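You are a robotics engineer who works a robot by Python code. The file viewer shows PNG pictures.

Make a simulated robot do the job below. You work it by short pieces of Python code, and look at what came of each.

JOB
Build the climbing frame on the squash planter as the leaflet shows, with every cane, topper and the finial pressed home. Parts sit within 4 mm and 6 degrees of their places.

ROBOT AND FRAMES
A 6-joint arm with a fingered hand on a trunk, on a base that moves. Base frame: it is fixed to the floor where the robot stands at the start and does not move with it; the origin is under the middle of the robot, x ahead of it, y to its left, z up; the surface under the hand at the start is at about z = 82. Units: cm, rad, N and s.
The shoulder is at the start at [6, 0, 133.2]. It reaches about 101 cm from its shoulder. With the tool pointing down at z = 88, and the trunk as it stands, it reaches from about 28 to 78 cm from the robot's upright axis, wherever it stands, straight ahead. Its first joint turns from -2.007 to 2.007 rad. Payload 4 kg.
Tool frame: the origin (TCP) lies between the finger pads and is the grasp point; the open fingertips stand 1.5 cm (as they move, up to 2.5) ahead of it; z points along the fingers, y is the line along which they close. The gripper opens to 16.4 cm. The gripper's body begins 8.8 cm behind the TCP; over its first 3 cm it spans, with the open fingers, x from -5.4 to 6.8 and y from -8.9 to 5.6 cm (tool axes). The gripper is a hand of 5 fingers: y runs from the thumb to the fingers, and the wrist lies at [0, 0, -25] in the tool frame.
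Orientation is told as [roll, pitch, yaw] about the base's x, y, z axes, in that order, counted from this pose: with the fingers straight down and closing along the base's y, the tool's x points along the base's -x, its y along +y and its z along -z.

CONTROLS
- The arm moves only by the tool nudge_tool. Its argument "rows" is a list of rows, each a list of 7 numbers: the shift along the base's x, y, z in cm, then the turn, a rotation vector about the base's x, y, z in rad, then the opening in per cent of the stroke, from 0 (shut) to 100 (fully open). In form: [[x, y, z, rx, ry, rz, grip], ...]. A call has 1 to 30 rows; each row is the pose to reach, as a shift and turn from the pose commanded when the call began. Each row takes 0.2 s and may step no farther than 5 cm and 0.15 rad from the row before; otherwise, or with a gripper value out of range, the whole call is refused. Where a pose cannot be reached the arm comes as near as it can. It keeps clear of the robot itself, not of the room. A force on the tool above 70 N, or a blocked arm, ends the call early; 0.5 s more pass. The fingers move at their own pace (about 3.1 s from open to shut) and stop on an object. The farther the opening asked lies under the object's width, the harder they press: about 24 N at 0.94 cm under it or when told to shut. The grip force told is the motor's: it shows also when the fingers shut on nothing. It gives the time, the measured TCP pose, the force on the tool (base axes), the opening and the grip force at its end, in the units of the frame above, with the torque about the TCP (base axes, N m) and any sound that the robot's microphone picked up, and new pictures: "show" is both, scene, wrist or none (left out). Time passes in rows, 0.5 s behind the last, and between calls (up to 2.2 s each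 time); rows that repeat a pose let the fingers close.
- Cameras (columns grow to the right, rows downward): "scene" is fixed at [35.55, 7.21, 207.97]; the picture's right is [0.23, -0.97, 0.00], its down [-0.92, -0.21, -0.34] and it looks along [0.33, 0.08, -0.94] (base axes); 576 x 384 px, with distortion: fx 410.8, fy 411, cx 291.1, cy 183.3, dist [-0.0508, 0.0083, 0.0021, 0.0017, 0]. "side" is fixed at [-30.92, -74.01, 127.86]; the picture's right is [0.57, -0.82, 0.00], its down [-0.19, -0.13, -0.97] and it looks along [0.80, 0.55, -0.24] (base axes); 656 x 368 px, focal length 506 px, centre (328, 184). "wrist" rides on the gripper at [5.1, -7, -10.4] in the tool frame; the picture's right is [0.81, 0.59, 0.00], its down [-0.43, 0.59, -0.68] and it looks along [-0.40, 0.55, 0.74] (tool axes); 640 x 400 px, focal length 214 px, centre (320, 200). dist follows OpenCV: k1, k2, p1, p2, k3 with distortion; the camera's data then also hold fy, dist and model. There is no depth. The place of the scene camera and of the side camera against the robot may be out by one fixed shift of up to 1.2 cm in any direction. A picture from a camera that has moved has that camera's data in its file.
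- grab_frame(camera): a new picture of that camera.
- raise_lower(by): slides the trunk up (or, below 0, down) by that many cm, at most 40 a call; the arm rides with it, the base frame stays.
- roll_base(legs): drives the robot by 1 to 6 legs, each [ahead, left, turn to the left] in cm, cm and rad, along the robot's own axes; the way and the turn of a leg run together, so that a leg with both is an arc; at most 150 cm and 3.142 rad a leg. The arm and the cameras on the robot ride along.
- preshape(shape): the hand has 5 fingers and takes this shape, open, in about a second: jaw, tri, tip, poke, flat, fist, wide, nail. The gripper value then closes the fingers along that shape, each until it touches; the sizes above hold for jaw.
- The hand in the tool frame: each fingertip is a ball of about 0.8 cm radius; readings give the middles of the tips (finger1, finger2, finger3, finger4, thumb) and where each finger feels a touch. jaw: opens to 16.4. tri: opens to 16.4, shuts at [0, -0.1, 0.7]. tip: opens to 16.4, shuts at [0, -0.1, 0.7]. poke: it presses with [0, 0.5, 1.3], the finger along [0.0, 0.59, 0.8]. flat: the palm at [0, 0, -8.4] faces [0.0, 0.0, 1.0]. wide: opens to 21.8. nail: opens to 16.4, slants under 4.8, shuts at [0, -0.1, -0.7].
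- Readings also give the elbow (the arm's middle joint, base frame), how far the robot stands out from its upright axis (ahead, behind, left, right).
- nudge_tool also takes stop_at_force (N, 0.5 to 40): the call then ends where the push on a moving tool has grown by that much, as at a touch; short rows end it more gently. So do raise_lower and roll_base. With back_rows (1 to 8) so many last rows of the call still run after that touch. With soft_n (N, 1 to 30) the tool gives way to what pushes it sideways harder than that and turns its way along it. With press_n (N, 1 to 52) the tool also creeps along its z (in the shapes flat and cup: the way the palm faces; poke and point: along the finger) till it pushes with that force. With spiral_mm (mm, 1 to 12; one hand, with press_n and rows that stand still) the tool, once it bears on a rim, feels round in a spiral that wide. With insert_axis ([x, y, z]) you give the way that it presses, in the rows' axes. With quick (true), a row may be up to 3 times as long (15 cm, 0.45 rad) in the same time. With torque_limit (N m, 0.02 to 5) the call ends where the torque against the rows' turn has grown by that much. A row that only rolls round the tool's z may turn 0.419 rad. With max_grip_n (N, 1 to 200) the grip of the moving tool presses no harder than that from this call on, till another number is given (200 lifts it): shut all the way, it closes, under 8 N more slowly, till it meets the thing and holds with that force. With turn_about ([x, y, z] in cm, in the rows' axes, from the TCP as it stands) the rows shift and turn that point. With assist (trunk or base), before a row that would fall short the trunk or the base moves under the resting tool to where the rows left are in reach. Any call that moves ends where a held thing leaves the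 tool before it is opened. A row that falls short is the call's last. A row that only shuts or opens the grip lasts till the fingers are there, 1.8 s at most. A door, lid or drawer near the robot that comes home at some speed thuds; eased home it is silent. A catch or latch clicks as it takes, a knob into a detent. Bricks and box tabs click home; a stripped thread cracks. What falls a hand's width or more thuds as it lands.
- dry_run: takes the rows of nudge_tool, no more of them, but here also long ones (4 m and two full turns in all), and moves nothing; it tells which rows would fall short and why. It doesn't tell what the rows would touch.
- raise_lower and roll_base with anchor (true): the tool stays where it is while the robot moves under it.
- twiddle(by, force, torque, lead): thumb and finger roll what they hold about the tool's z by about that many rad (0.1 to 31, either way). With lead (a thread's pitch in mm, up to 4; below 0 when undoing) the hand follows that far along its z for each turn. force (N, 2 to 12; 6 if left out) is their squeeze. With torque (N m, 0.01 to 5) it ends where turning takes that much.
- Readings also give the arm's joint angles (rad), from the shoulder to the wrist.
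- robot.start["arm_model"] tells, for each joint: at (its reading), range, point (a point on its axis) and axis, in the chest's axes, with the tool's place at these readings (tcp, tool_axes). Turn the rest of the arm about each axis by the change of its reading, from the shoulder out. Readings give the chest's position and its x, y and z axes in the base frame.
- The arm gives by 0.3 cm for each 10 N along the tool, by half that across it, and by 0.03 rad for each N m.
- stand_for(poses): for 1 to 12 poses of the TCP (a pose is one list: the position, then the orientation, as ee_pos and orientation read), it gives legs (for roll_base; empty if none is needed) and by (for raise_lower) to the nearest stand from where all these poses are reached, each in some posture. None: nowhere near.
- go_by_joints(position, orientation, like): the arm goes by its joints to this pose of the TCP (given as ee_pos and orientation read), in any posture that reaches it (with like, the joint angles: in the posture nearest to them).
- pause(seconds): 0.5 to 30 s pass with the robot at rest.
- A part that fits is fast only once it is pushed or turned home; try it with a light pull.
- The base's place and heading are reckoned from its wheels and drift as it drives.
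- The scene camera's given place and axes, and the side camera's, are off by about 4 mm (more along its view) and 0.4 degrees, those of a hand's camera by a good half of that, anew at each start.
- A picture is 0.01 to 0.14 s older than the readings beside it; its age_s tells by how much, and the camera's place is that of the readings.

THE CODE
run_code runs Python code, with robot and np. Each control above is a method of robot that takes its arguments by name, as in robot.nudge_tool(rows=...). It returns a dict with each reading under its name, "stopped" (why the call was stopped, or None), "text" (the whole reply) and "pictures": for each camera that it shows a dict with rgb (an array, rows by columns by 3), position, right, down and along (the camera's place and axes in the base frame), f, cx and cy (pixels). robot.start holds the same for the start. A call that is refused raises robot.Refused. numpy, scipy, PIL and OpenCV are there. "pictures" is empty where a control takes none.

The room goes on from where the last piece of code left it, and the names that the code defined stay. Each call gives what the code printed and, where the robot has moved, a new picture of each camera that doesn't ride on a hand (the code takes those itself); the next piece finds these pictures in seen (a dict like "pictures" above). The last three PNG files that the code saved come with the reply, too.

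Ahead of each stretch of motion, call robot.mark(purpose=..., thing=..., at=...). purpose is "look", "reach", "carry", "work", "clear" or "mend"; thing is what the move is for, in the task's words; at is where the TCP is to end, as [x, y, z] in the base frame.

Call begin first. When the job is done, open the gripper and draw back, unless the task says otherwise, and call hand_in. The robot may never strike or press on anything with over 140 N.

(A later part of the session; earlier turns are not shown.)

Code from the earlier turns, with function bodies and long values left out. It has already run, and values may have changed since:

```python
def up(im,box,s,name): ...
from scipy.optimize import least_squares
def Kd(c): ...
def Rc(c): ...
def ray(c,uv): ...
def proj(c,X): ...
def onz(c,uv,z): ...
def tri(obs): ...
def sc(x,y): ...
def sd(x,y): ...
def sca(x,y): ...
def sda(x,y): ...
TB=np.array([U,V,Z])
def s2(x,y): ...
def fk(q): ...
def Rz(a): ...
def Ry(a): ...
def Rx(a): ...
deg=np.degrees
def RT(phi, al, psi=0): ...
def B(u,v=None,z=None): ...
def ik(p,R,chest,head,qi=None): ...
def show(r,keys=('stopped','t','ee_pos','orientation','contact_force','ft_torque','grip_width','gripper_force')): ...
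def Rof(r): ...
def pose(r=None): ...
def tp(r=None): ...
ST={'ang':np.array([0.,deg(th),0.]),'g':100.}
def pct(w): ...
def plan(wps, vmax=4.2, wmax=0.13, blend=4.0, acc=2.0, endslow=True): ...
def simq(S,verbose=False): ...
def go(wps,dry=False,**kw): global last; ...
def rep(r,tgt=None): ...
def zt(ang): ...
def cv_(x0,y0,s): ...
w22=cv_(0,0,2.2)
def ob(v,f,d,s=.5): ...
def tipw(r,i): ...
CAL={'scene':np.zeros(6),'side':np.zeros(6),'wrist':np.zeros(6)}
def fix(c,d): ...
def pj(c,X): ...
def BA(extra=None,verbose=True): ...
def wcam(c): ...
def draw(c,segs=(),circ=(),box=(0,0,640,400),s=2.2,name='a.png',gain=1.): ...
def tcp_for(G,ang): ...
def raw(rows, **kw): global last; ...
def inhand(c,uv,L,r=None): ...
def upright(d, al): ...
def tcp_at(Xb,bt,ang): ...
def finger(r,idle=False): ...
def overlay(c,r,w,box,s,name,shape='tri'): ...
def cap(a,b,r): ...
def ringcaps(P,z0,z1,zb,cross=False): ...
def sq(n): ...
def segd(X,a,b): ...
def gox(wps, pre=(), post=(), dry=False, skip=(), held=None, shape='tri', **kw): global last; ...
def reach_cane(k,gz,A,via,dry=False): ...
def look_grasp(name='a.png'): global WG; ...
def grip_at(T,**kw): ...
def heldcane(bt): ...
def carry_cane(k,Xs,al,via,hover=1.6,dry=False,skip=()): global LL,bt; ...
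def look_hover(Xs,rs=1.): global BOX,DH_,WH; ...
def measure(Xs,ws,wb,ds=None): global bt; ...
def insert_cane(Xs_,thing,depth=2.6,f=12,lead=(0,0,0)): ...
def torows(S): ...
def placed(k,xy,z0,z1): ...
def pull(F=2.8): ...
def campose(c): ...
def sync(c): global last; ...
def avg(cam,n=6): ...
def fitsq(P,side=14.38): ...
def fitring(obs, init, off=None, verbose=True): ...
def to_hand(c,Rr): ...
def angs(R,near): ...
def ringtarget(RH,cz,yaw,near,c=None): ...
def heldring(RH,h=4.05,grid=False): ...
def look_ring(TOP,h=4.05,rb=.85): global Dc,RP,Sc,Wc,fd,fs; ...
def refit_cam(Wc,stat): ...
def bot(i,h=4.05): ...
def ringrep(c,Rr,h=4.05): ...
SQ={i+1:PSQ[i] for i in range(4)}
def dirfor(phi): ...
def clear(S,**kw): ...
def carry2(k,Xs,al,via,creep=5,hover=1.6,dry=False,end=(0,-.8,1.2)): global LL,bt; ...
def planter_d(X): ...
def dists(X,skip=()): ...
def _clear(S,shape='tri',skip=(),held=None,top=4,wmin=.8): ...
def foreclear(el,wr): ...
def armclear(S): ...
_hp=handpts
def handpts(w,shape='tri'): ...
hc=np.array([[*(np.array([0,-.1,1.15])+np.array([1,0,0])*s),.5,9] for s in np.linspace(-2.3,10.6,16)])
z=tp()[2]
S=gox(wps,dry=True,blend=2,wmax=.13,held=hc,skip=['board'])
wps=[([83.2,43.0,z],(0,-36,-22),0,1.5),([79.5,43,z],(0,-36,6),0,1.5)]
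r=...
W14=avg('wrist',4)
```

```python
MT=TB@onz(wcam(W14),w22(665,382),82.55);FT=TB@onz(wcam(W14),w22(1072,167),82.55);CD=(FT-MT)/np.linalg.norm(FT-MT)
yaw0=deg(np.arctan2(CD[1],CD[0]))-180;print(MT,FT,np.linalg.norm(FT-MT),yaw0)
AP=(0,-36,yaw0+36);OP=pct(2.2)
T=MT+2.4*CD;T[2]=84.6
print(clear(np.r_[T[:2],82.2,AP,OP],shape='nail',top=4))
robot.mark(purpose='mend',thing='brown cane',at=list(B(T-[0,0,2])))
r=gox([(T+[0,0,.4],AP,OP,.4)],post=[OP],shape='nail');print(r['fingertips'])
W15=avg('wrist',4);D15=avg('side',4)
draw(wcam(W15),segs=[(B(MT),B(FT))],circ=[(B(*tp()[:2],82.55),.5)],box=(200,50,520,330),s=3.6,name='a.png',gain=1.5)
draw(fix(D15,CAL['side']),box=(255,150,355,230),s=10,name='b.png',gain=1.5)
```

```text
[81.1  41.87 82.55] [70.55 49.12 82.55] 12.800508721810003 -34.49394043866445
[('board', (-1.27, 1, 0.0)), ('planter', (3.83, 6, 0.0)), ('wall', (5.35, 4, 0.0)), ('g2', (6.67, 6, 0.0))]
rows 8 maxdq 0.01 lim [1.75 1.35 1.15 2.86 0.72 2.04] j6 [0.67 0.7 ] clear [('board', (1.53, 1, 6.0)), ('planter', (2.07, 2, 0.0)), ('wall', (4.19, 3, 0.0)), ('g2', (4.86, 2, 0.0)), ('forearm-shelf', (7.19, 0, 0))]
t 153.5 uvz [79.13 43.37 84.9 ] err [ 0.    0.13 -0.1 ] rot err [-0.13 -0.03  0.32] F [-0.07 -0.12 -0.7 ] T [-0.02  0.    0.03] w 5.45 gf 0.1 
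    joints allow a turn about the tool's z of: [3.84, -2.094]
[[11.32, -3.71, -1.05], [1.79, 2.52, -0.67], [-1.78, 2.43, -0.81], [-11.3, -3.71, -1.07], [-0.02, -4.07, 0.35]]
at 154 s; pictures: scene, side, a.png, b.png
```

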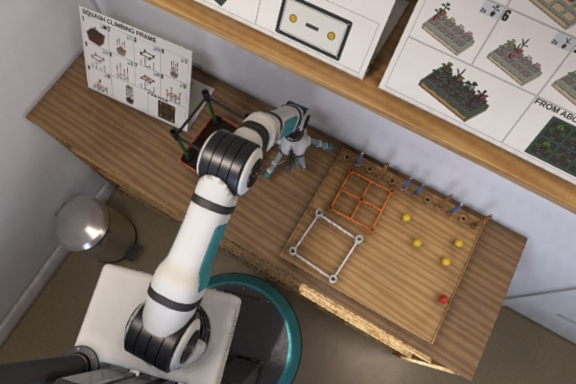

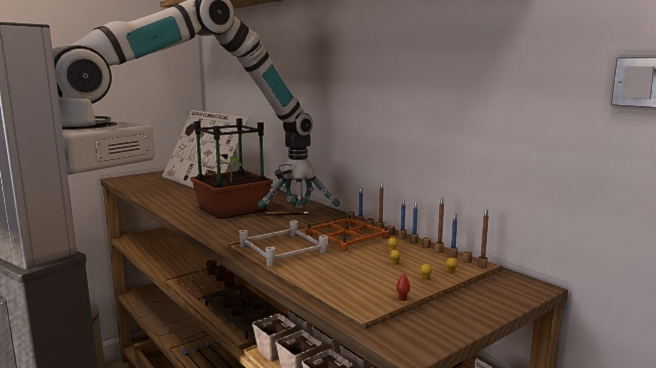

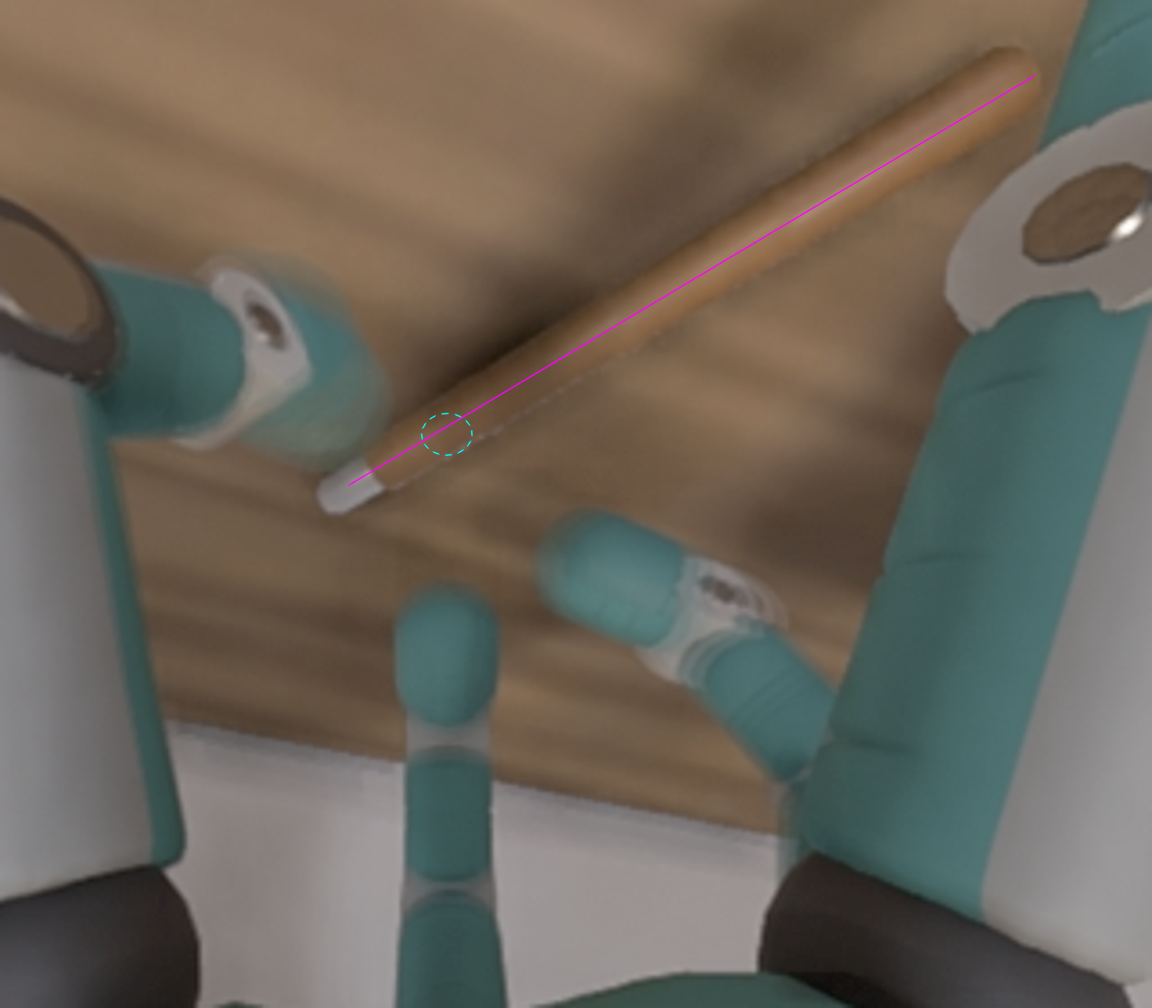

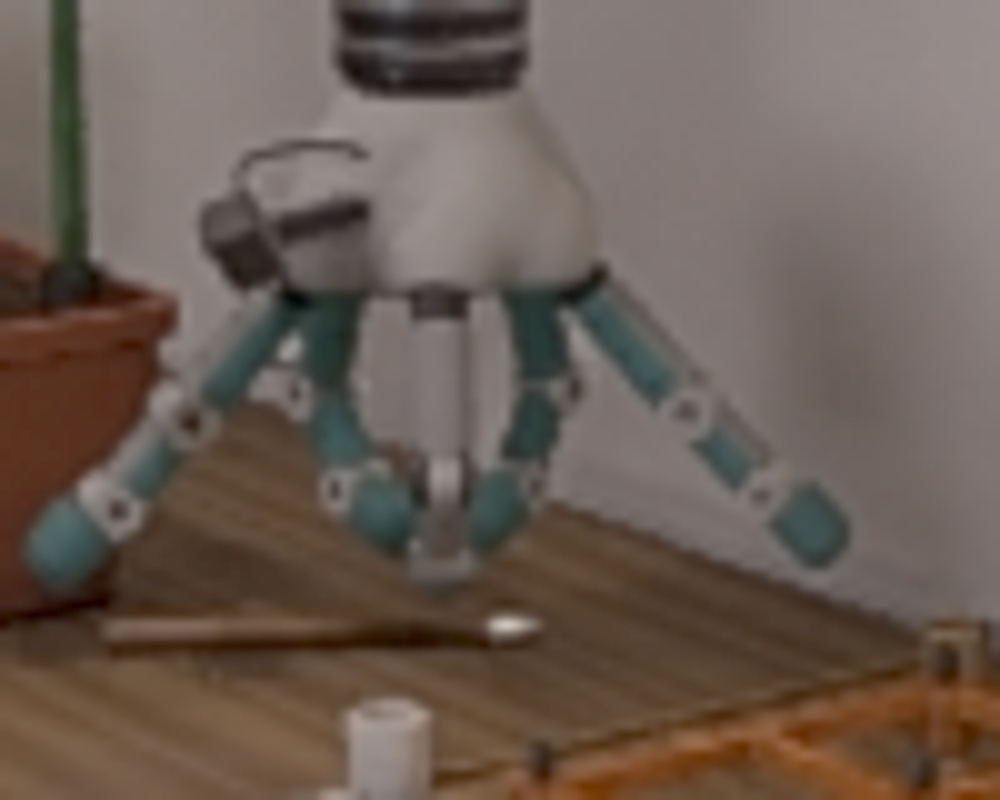

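```python
d=T-tp();d[:2]+=[0,.05]
r=raw([[d[0],d[1],0,OP],[d[0],d[1],0,OP]]+[[d[0],d[1],-.45*i,OP] for i in range(1,5)]+[[d[0],d[1],-1.8-.25*i,OP] for i in range(1,8)],stop_at_force=3)
print(r['fingertips'])
W15=avg('wrist',4);D15=avg('side',4)
draw(wcam(W15),segs=[(B(MT),B(FT))],circ=[(B(*tp()[:2],82.55),.5)],box=(200,50,520,330),s=3.6,name='a.png',gain=1.5)
```

```text
t 157.2 uvz [79.13 43.34 81.99]  rot err [-0.13 -0.03  0.32] F [-0.48 -0.14  0.6 ] T [-0.02  0.01  0.  ] w 2.28 gf 0.1 STOP:stopped in row 13: the force on the tool changed by as much as was asked; the commanded pose now lies on the row's line, as far along as the tool got
    touch: [-, -, -, -, [0.02, -2.01, 0.01]]
    joints allow a turn about the tool's z of: [3.84, -2.094]
    stopped in row 13: the force on the tool changed by as much as was asked; the commanded pose now lies on the row's line, as far along as the tool got
[[11.32, -3.71, -1.05], [1.15, 1.62, -0.75], [-1.12, 1.56, -0.82], [-11.3, -3.71, -1.07], [-0.03, -1.94, -0.86]]
at 157 s; pictures: scene, side, a.png
```

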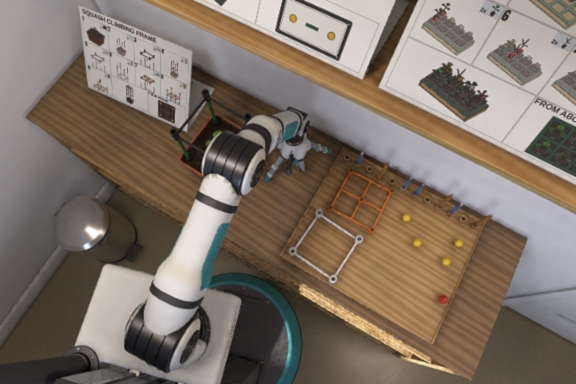

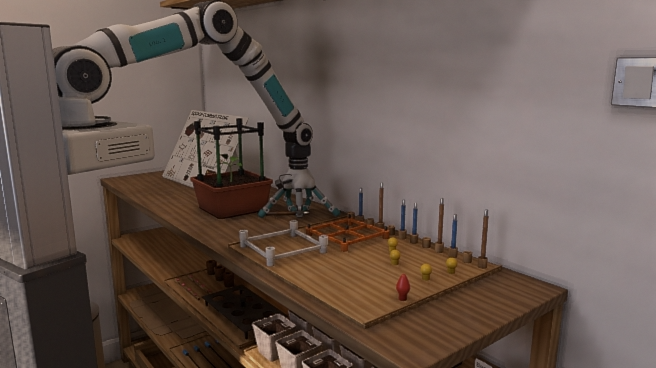

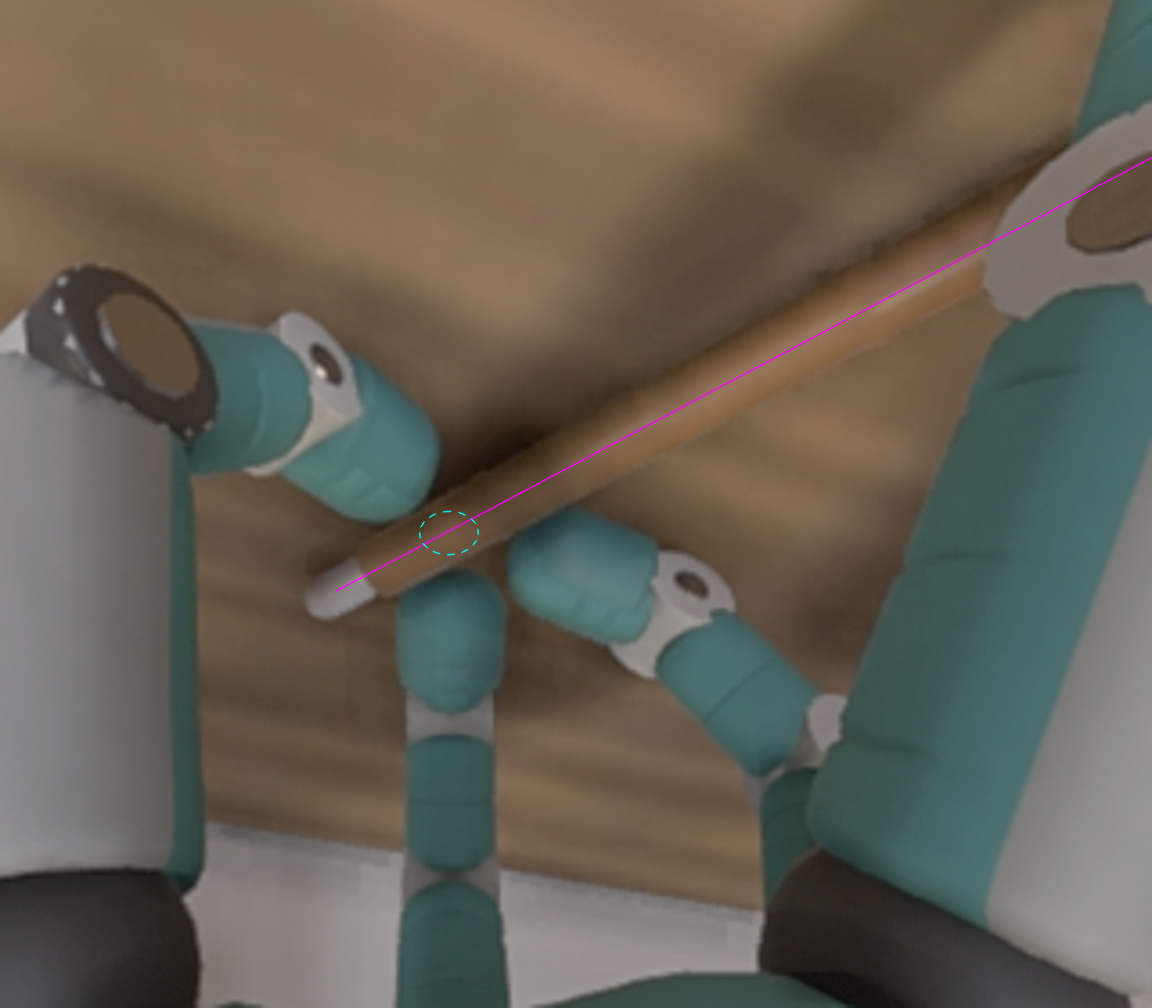

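```python
r=raw([[0,0,0,0],[0,0,0,0]],max_grip_n=5,press_n=3);print(r['fingertips'])
r=raw([[0,0,.8*i,0] for i in range(1,4)]);print(r['fingertips'])
W15=avg('wrist',4);D15=avg('side',4)
p,R=pose()
draw(wcam(W15),segs=[(p+R@np.array([-2.4,0,-.55]),p+R@np.array([10.3,0,-.55]))],box=(200,50,520,330),s=3.6,name='a.png',gain=1.5)
draw(fix(D15,CAL['side']),segs=[(p+R@np.array([-2.4,0,-.55]),p+R@np.array([10.3,0,-.55]))],box=(255,150,355,230),s=10,name='b.png',gain=1.5)
```

```text
t 158.4 uvz [79.02 43.19 81.98]  rot err [-0.2   0.06  0.32] F [-0.32  0.01  3.  ] T [-0.07  0.02  0.02] w 1.18 gf 4.3 
    mean force: [-0.41, 0.14, 3.58]
    touch: [[10.9, -3.5, -0.07], [0.73, 0.45, -0.76], [-0.71, 0.49, -0.63], [-10.89, -3.48, -0.02], [0.05, -0.67, -0.6]]
    joints allow a turn about the tool's z of: [3.84, -2.094]
[[10.91, -3.52, -0.68], [0.76, 1.1, -0.9], [-0.9, 1.06, -0.81], [-10.85, -3.54, -0.71], [0.03, -1.23, -0.78]]
t 159.5 uvz [78.9  43.19 84.32]  rot err [-0.13 -0.03  0.32] F [ 0.27 -0.55  0.1 ] T [-0.02 -0.07  0.  ] w 1.06 gf 5.4 
    touch: [-, [0.78, 0.55, -0.61], [-0.66, 0.51, -0.69], -, [0.1, -0.59, -0.55]]
    joints allow a turn about the tool's z of: [3.84, -2.094]
[[9.78, -3.15, 0.09], [0.84, 0.96, -0.78], [-0.9, 1.06, -0.81], [-10.2, -3.27, -0.12], [0.03, -1.23, -0.78]]
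at 160 s; pictures: scene, side, a.png, b.png
```

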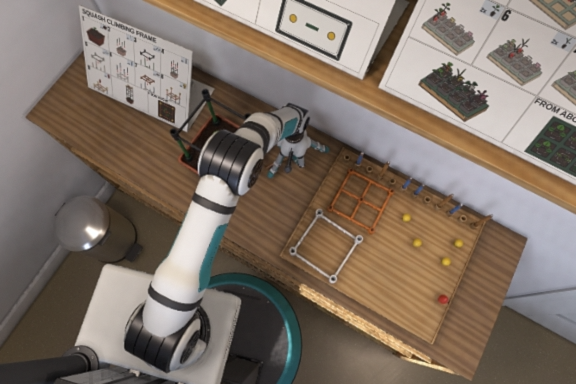

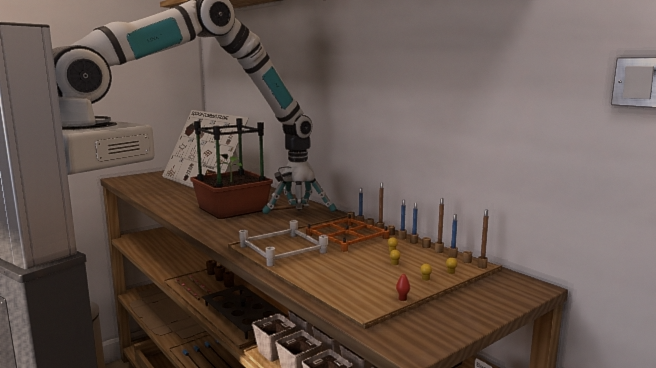

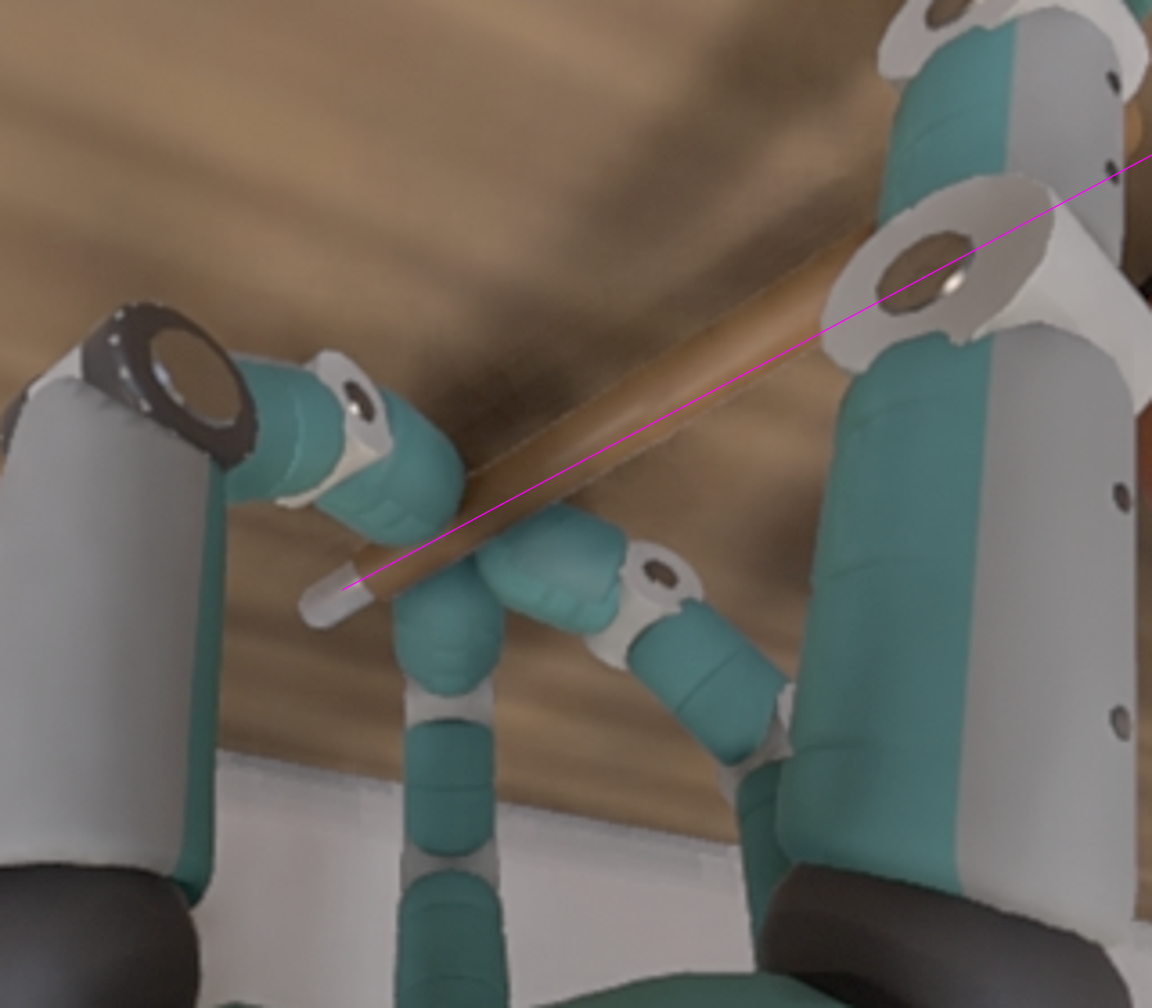

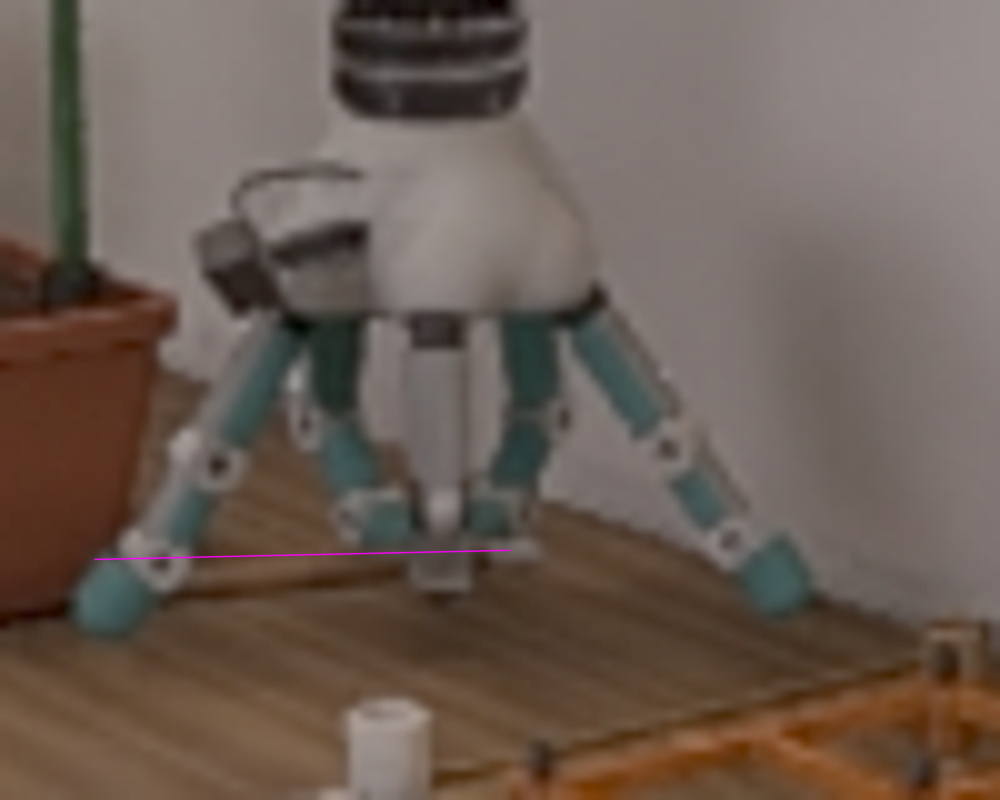

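```python
r=robot.pause(seconds=2);last=r;rep(r);print(r['fingertips'])
W16=avg('wrist',4);D16=avg('side',4)
p,R=pose()
draw(wcam(W16),segs=[(p+R@np.array([-2.4,0,-.55]),p+R@np.array([10.3,0,-.55]))],box=(200,50,520,330),s=3.6,name='a.png',gain=1.5)
draw(fix(D16,CAL['side']),segs=[(p+R@np.array([-2.4,0,-.55]),p+R@np.array([10.3,0,-.55]))],box=(255,150,355,230),s=10,name='b.png',gain=1.5)
```

```text
t 161.5 uvz [78.91 43.19 84.29]  rot err [-0.13 -0.03  0.32] F [ 0.07 -0.92 -0.5 ] T [-0.01  0.01 -0.03] w 0.95 gf 5.0 
    mean force: [-0.08, -0.02, -0.49]
    touch: [-, [0.61, 0.47, -0.61], [-0.66, 0.52, -0.66], -, [0.02, -0.61, -0.64]]
[[9.78, -3.15, 0.09], [0.76, 1.02, -0.74], [-0.9, 1.06, -0.81], [-10.2, -3.27, -0.12], [0.03, -1.23, -0.78]]
at 162 s; pictures: scene, side, a.png, b.png
```

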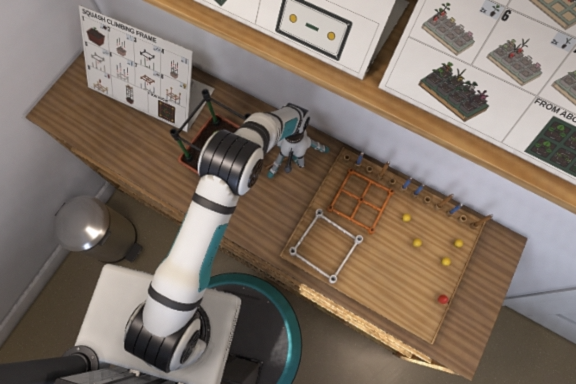

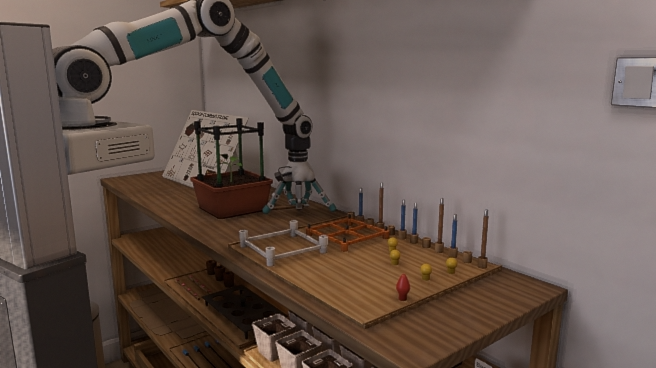

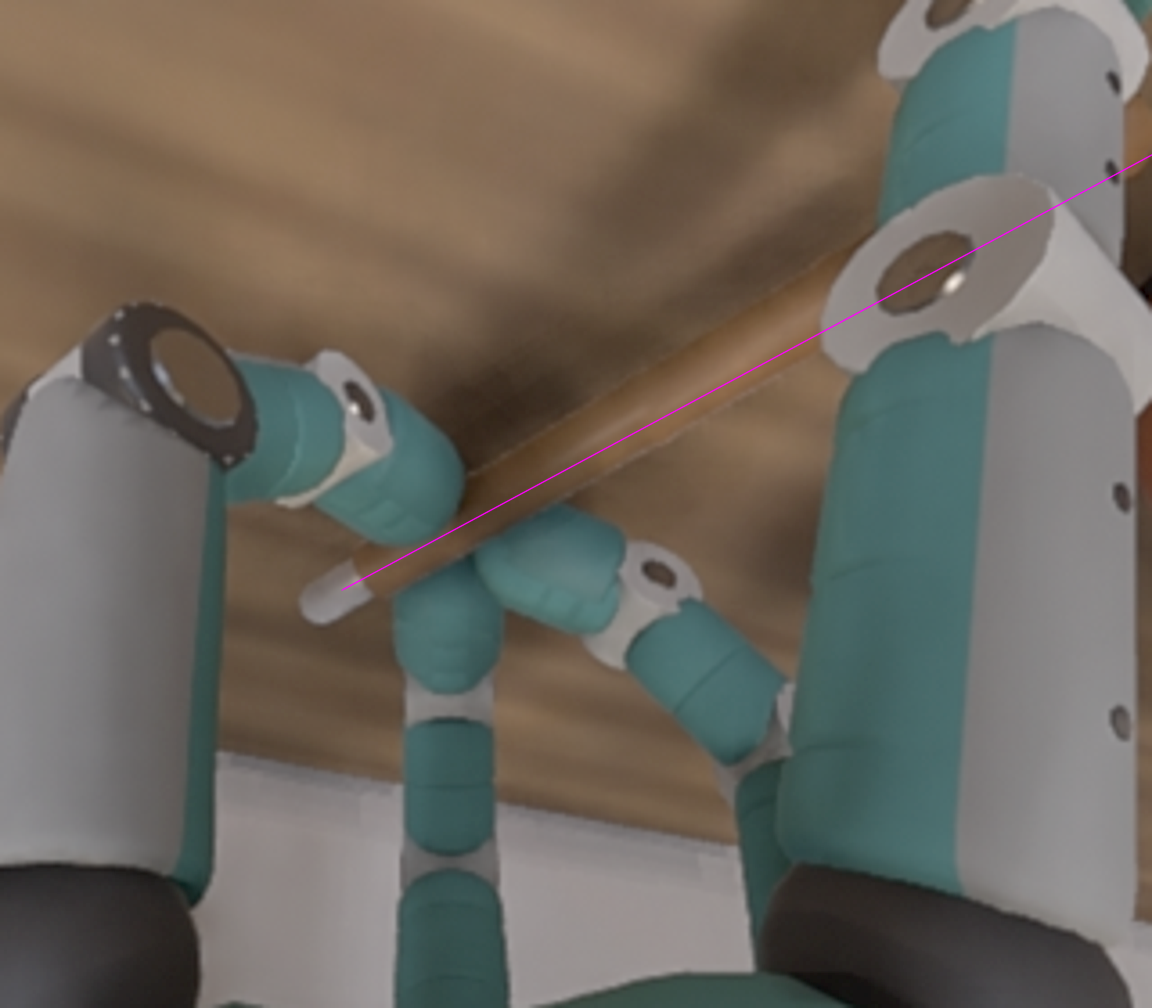

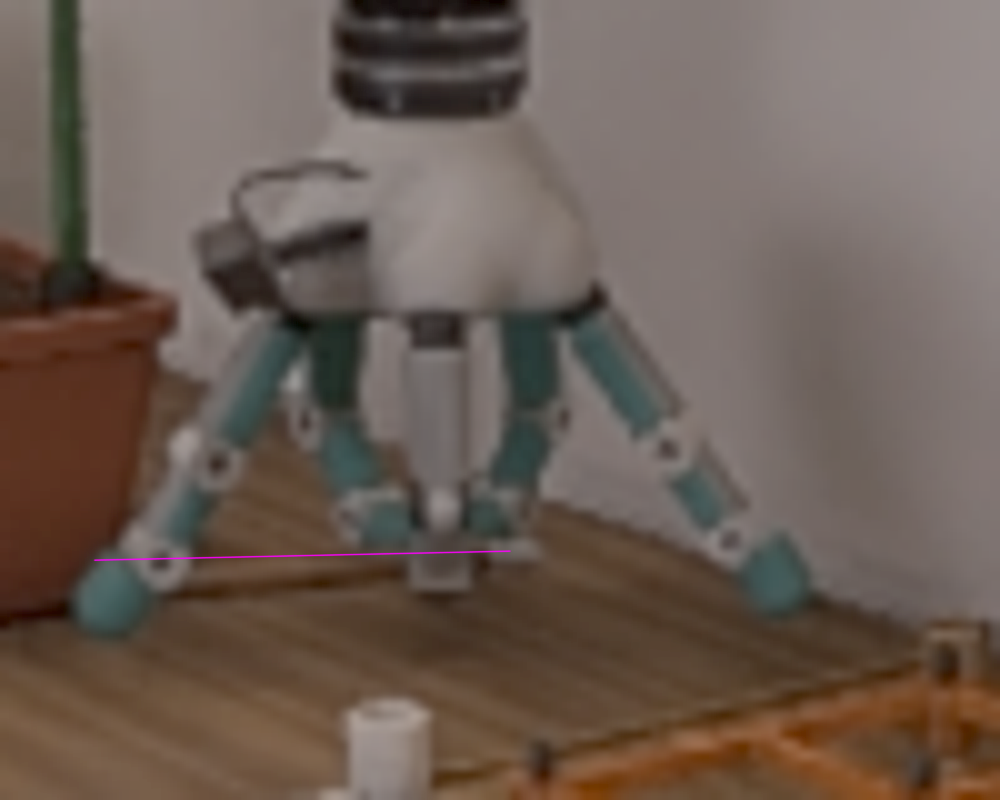

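```python
Wc=wcam(W16);Dc=fix(D16,CAL['side']);cw=cv_(200,50,3.6);fd=cv_(255,150,10)
def linefit(obsl,g0,d0,sg=.12):
    # obsl: (cam,uv,sigma) points on the cane's axis in pictures ; line in the tool frame
    p,R=pose();d0=np.array(d0,float);d0/=np.linalg.norm(d0)
    e1=np.cross(d0,[0,1,0]);e1/=np.linalg.norm(e1);e2=np.cross(d0,e1)
    def un(x):
        d=d0+x[2]*e1+x[3]*e2;return g0+x[0]*e1+x[1]*e2,d/np.linalg.norm(d)
    def f(x):
        g,d=un(x);res=[]
        for c,uv,s in obsl:
            a=pj(c,p+R@g);b=pj(c,p+R@(g+8*d));t=(b-a)/np.linalg.norm(b-a);w=np.array(uv)-a
            res.append((t[0]*w[1]-t[1]*w[0])/s)
        return np.r_[res,x[:2]/sg,x[2:]/.3]
    s=least_squares(f,np.zeros(4));print('res',s.fun.round(1));return un(s.x)
g,d=linefit([(Wc,cw(336,596),.7),(Wc,cw(520,485),.7),(Wc,cw(800,312),.7),(Dc,fd(520,551),.5),(Dc,fd(200,586),.4),(Dc,fd(350,572),.4)],np.array([0,-.05,-.5]),[1,0,.1])
print(g,d)
GN=g;bt=g+10.25*d;LL=10.25
def upright(d,al):
    d=d/np.linalg.norm(d)
    f=lambda x:(RT(x[0],al,x[1])@d)[:2]
    x=least_squares(f,[deg(np.arctan2(d[0],d[2])),0]).x;return (x[0],al,x[1])
A=upright(d,-25);print(A)
Xs0=np.r_[SQ[2],109.78]
T=tcp_at(Xs0+[0,0,1.6],bt,A)
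hc=np.array([[*(g+d*s),.5,9] for s in np.linspace(-2.5,9.9,16)])
wps=[([78.5,41.5,94],(4,-34,0),0,2.2),([75,40,110],(40,-28,0),0),([72,45,122],(A[0]-8,-25,A[2]),0),(T+[0,-1.5,.8],A,0,2.5),(T,A,0,1.3)]
S=gox(wps,dry=True,blend=4,held=hc,shape='nail',vmax=3.2,wmax=.11);print(simq(S)[1][::3])
print(robot.dry_run(rows=torows(S)[:30])['text'])
```

```text
res [-0.   0.5 -0.1 -0.9  0.1 -1.   0.9 -0.5  0.  -0.1]
[-0.01  0.01 -0.4 ] [0.99 0.02 0.11]
(np.float64(83.63200751019401), -25, np.float64(1.081279181540329))
rows 21 maxdq 0.26 lim [1.56 0.49 0.21 0.91 0.17 1.99] j6 [0.43 1.24] clear [('k', (0.98, 9, 20.0)), ('board', (2.32, 1, 0.0)), ('planter', (3.58, 9, 2.3)), ('g2', (3.83, 9, 20.0)), ('forearm-shelf', (7.37, 0, 0))]
[[ 0.21  1.06  0.    1.43  0.    0.65 -0.89]
 [ 0.21  0.92  0.    1.52 -0.04  0.67 -0.86]
 [ 0.18  0.7   0.    1.73 -0.24  0.57 -0.7 ]
 [ 0.11  0.44  0.    2.01 -0.87  0.43 -0.12]
 [ 0.01  0.25  0.    2.21 -1.56  0.53  0.55]
 [-0.14  0.18  0.    2.33 -1.88  0.83  0.89]
 [-0.3   0.26  0.    2.3  -1.94  1.13  1.01]
 [-0.4   0.39  0.    2.19 -1.9   1.24  1.02]]
every row is in reach
fingertips at the last pose, as now bent (base frame): [[83.1, 28.8, 111.9], [86.1, 32.0, 120.9], [86.4, 31.9, 122.4], [84.8, 27.7, 131.8], [84.7, 30.3, 121.7]]
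at 162 s; pictures: scene, side
```

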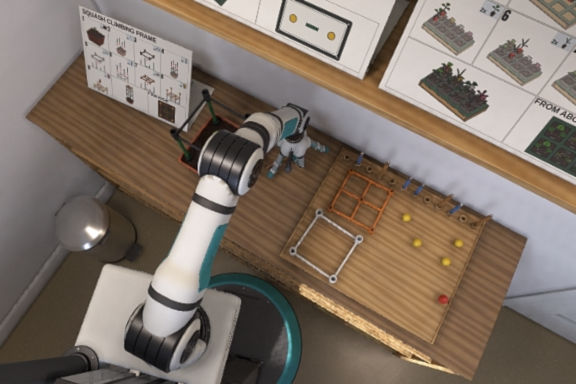

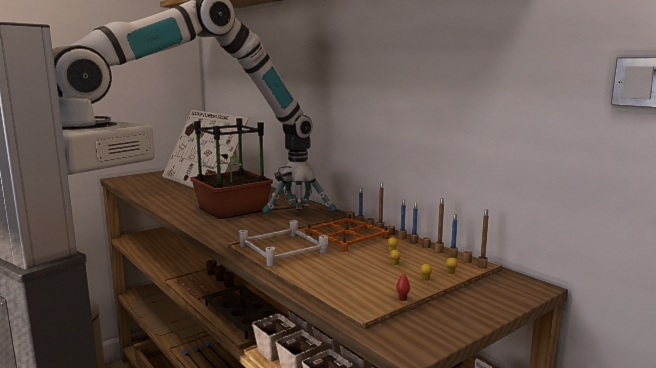

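```python
robot.mark(purpose='carry',thing='brown cane',at=list(B(T)))
r=gox(wps,blend=4,held=hc,shape='nail',vmax=3.2,wmax=.11);print(r['fingertips'])
look_hover(Xs0)
p,R=pose()
draw(wcam(WH),segs=[(p+R@(g-2.4*d),p+R@bt)],circ=[(B(Xs0),1.)],name='c.png',gain=1.4)
```

```text
rows 21 maxdq 0.26 lim [1.56 0.49 0.21 0.91 0.17 1.99] j6 [0.43 1.24] clear [('k', (0.98, 9, 20.0)), ('board', (2.32, 1, 0.0)), ('planter', (3.58, 9, 2.3)), ('g2', (3.83, 9, 20.0)), ('forearm-shelf', (7.37, 0, 0))]
t 163.8 uvz [ 76.7   40.96 102.17] err [  3.15 -13.24 -19.41] rot err [1.57 0.94 0.02] F [ 0.06 -0.19 -0.3 ] T [-0.03  0.02 -0.02] w 0.0 gf 1.7 STOP:stopped in row 10: the held thing left the tool; the commanded pose is now the measured one
    joints allow a turn about the tool's z of: [3.316, -2.618]
    heard: thud
    stopped in row 10: the held thing left the tool; the commanded pose is now the measured one
[[11.11, -3.6, -0.86], [0.6, 0.76, -0.58], [-0.71, 0.71, -0.59], [-10.94, -3.48, -0.69], [-0.04, -0.75, -0.72]]
pred bottom px [  -48.92 -1240.97] socket px [ 950.12 2354.16]
at 164 s; pictures: scene, side, a.png, b.png, c.png
```

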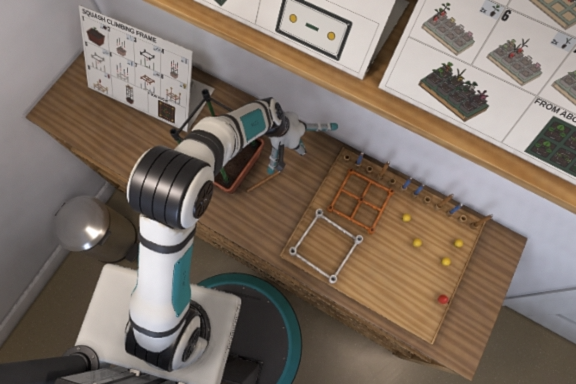

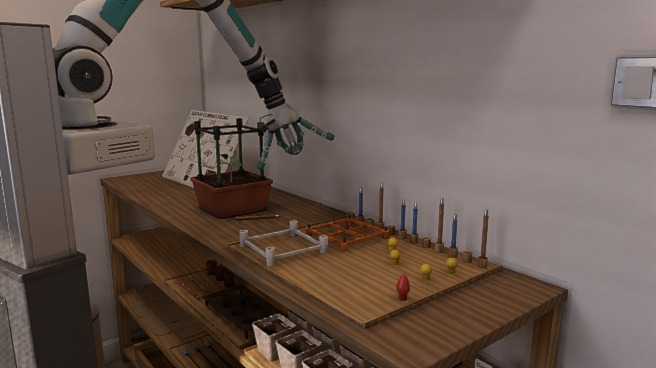

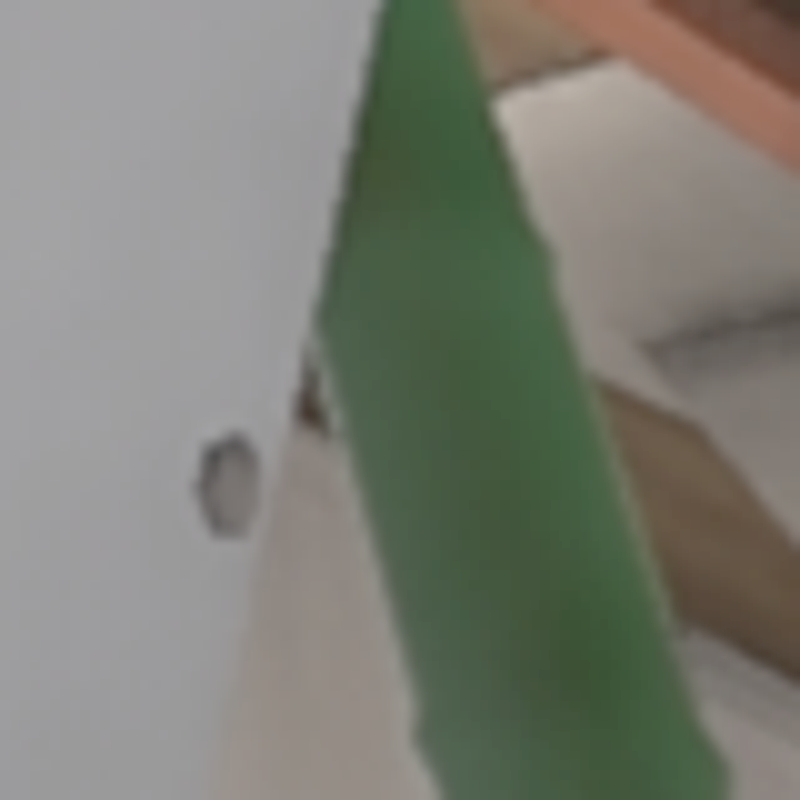

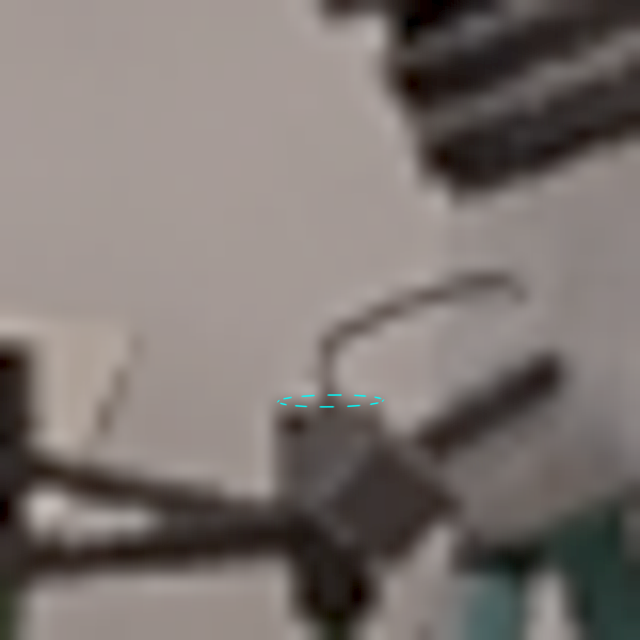

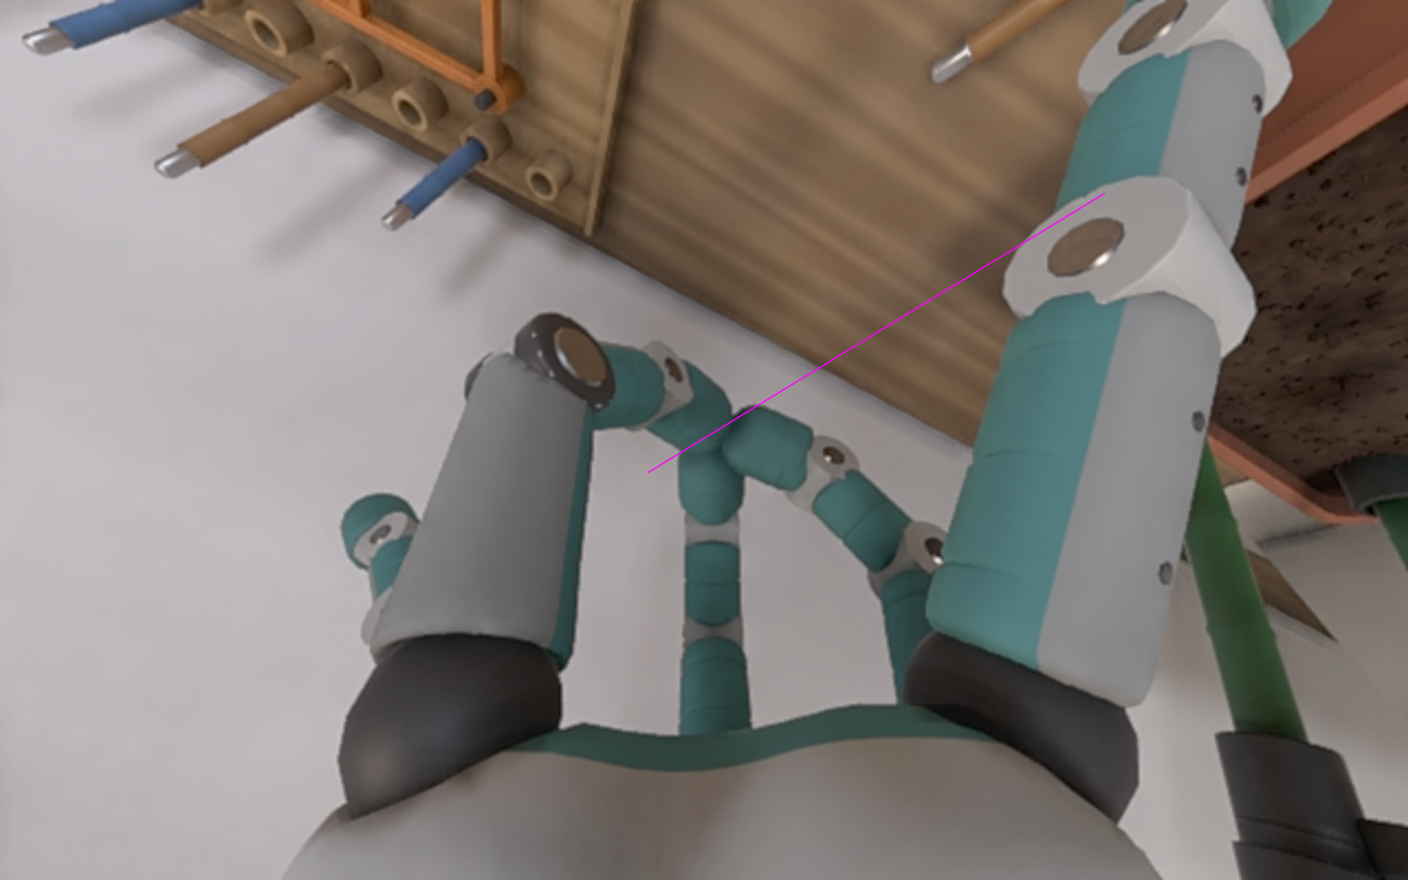

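```python
ST['ang']=np.array(angs(pose()[1],(20,-31,0)));print(ST['ang'])
S9=avg('scene',8);D9=avg('side',8);W9=avg('wrist',4)
draw(fix(S9,CAL['scene']),box=(225,140,315,215),s=12,name='a.png',gain=1.2)
draw(fix(D9,CAL['side']),box=(220,195,300,235),s=14,name='b.png',gain=1.6)
draw(wcam(W9),box=(400,0,520,60),s=8,name='c.png',gain=1.3)
```

```text
[ 21.91 -29.76  -1.05]
at 164 s; pictures: a.png, b.png, c.png
```

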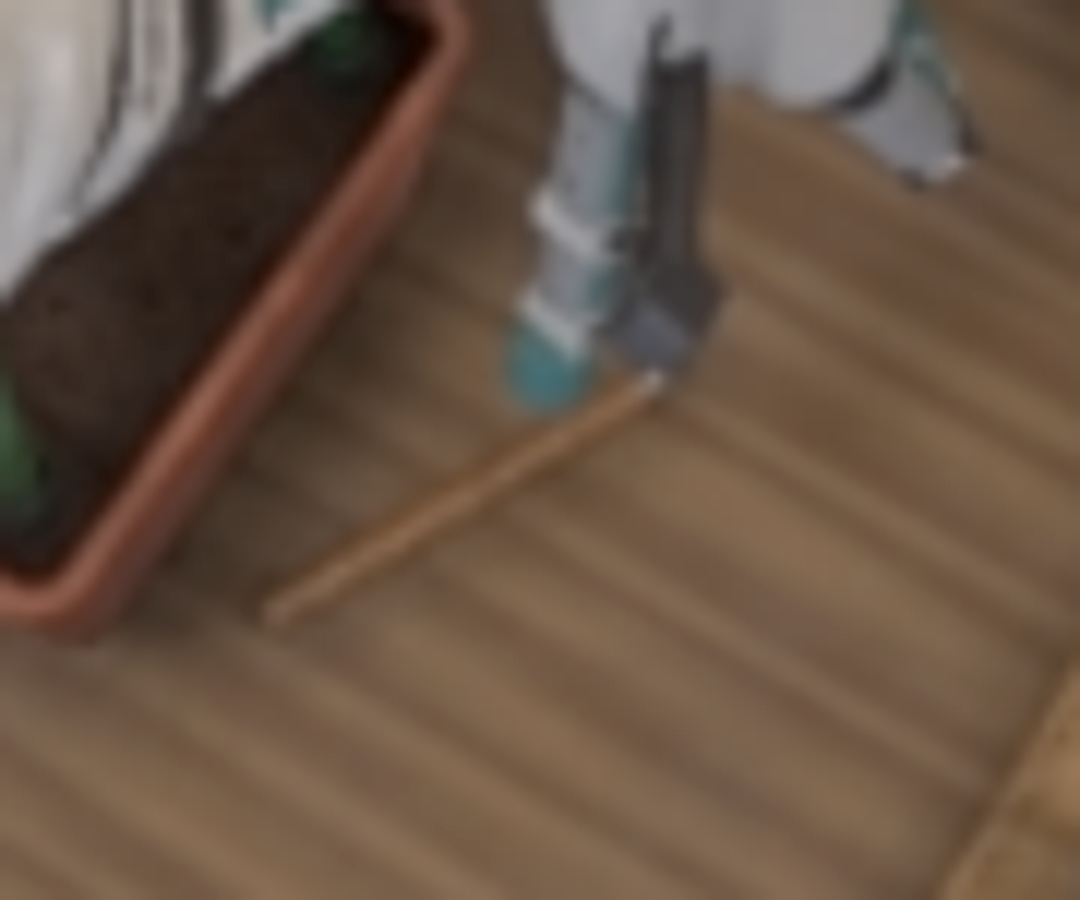

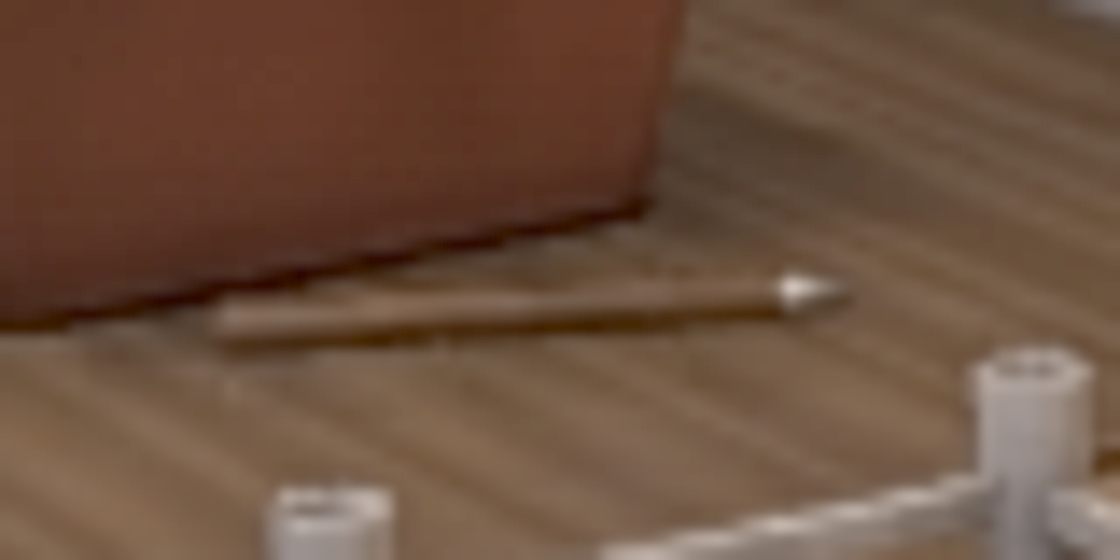

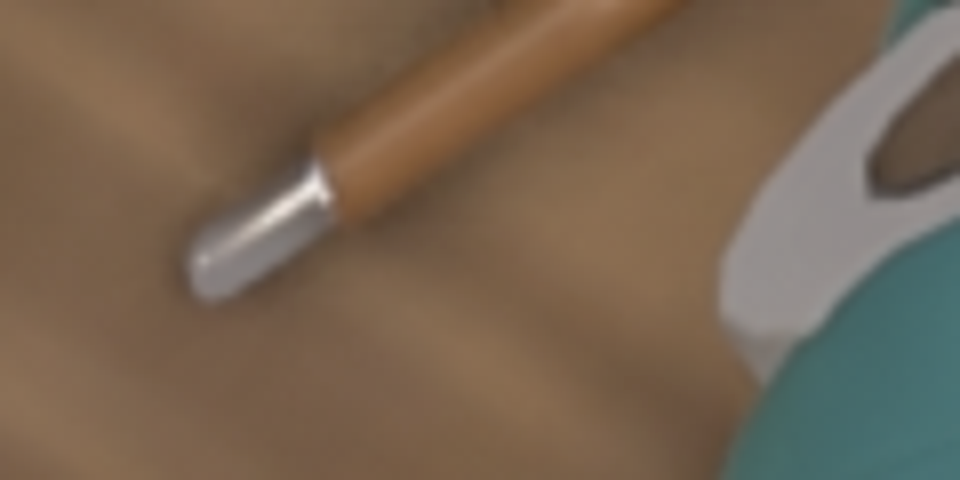

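```python
Sc=fix(S9,CAL['scene']);Dc=fix(D9,CAL['side']);Wc=wcam(W9)
a_=cv_(225,140,12);b_=cv_(220,195,14);c_=cv_(400,0,8)
print(TB@tri([(Sc,a_(668,375)),(Dc,b_(815,293)),(Wc,c_(262,233))])[0],TB@tri([(Sc,a_(268,615)),(Dc,b_(220,325))])[0])
MT=TB@onz(Wc,c_(262,233),82.5);FT=TB@onz(Sc,a_(268,615),82.5);CD=(FT-MT)/np.linalg.norm(FT-MT)
yaw0=deg(np.arctan2(CD[1],CD[0]))-180;print(MT,FT,np.linalg.norm(FT-MT),yaw0)
def handpts(w,shape='tri'):
    h=_hp(w,'tri' if shape=='nail' else shape)
    h=h[h[:,4]!=7]
    if shape=='nail':
        m=np.isin(h[:,4],(2,3,5));h[m,2]-=1.45*np.clip((h[m,2]+5)/5.6,0,1)
        k=np.hypot(h[m,0],h[m,1]);f=1+.7*np.clip(1-abs(h[m,2]+4)/4,0,1)/k;h[m,0]*=f;h[m,1]*=f
    return np.vstack([h,[5.66,-7.77,-11.4,1.35,7],[4.9,-6.7,-13.3,.6,7]])
for s in (4.5,5.2,5.9):
    A=(0,-30,yaw0+30);T=MT+s*CD;T[2]=82.0
    print(s,T,clear(np.r_[T,A,pct(2.2)],shape='nail',skip=['board'],top=3),[ (TB@(B(T)+RT(*A)@np.array(q))).round(1) for q in ([11.3,-3.7,-1],[-11.3,-3.7,-1])])
```

```text
[72.4  44.47 82.42] [61.21 50.29 82.44]
[72.24 44.52 82.5 ] [61.25 50.25 82.5 ] 12.398328581642874 -27.555886893444068
4.5 [68.25 46.6  82.  ] [('planter', (-0.63, 2, 0.0)), ('k', (2.79, 6, 0.0)), ('g2', (3.26, 6, 0.0))] [array([56.5, 48.5, 83. ]), array([76.6, 38.1, 83. ])]
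5.2 [67.63 46.92 82.  ] [('planter', (-0.93, 2, 0.0)), ('k', (2.5, 6, 0.0)), ('g2', (3.36, 6, 0.0))] [array([55.9, 48.9, 83. ]), array([75.9, 38.4, 83. ])]
5.9 [67.01 47.25 82.  ] [('planter', (-1.22, 2, 0.0)), ('k', (2.21, 6, 0.0)), ('g2', (3.45, 6, 0.0))] [array([55.3, 49.2, 83. ]), array([75.3, 38.7, 83. ])]
at 164 s; pictures: none, as the robot has not moved
```

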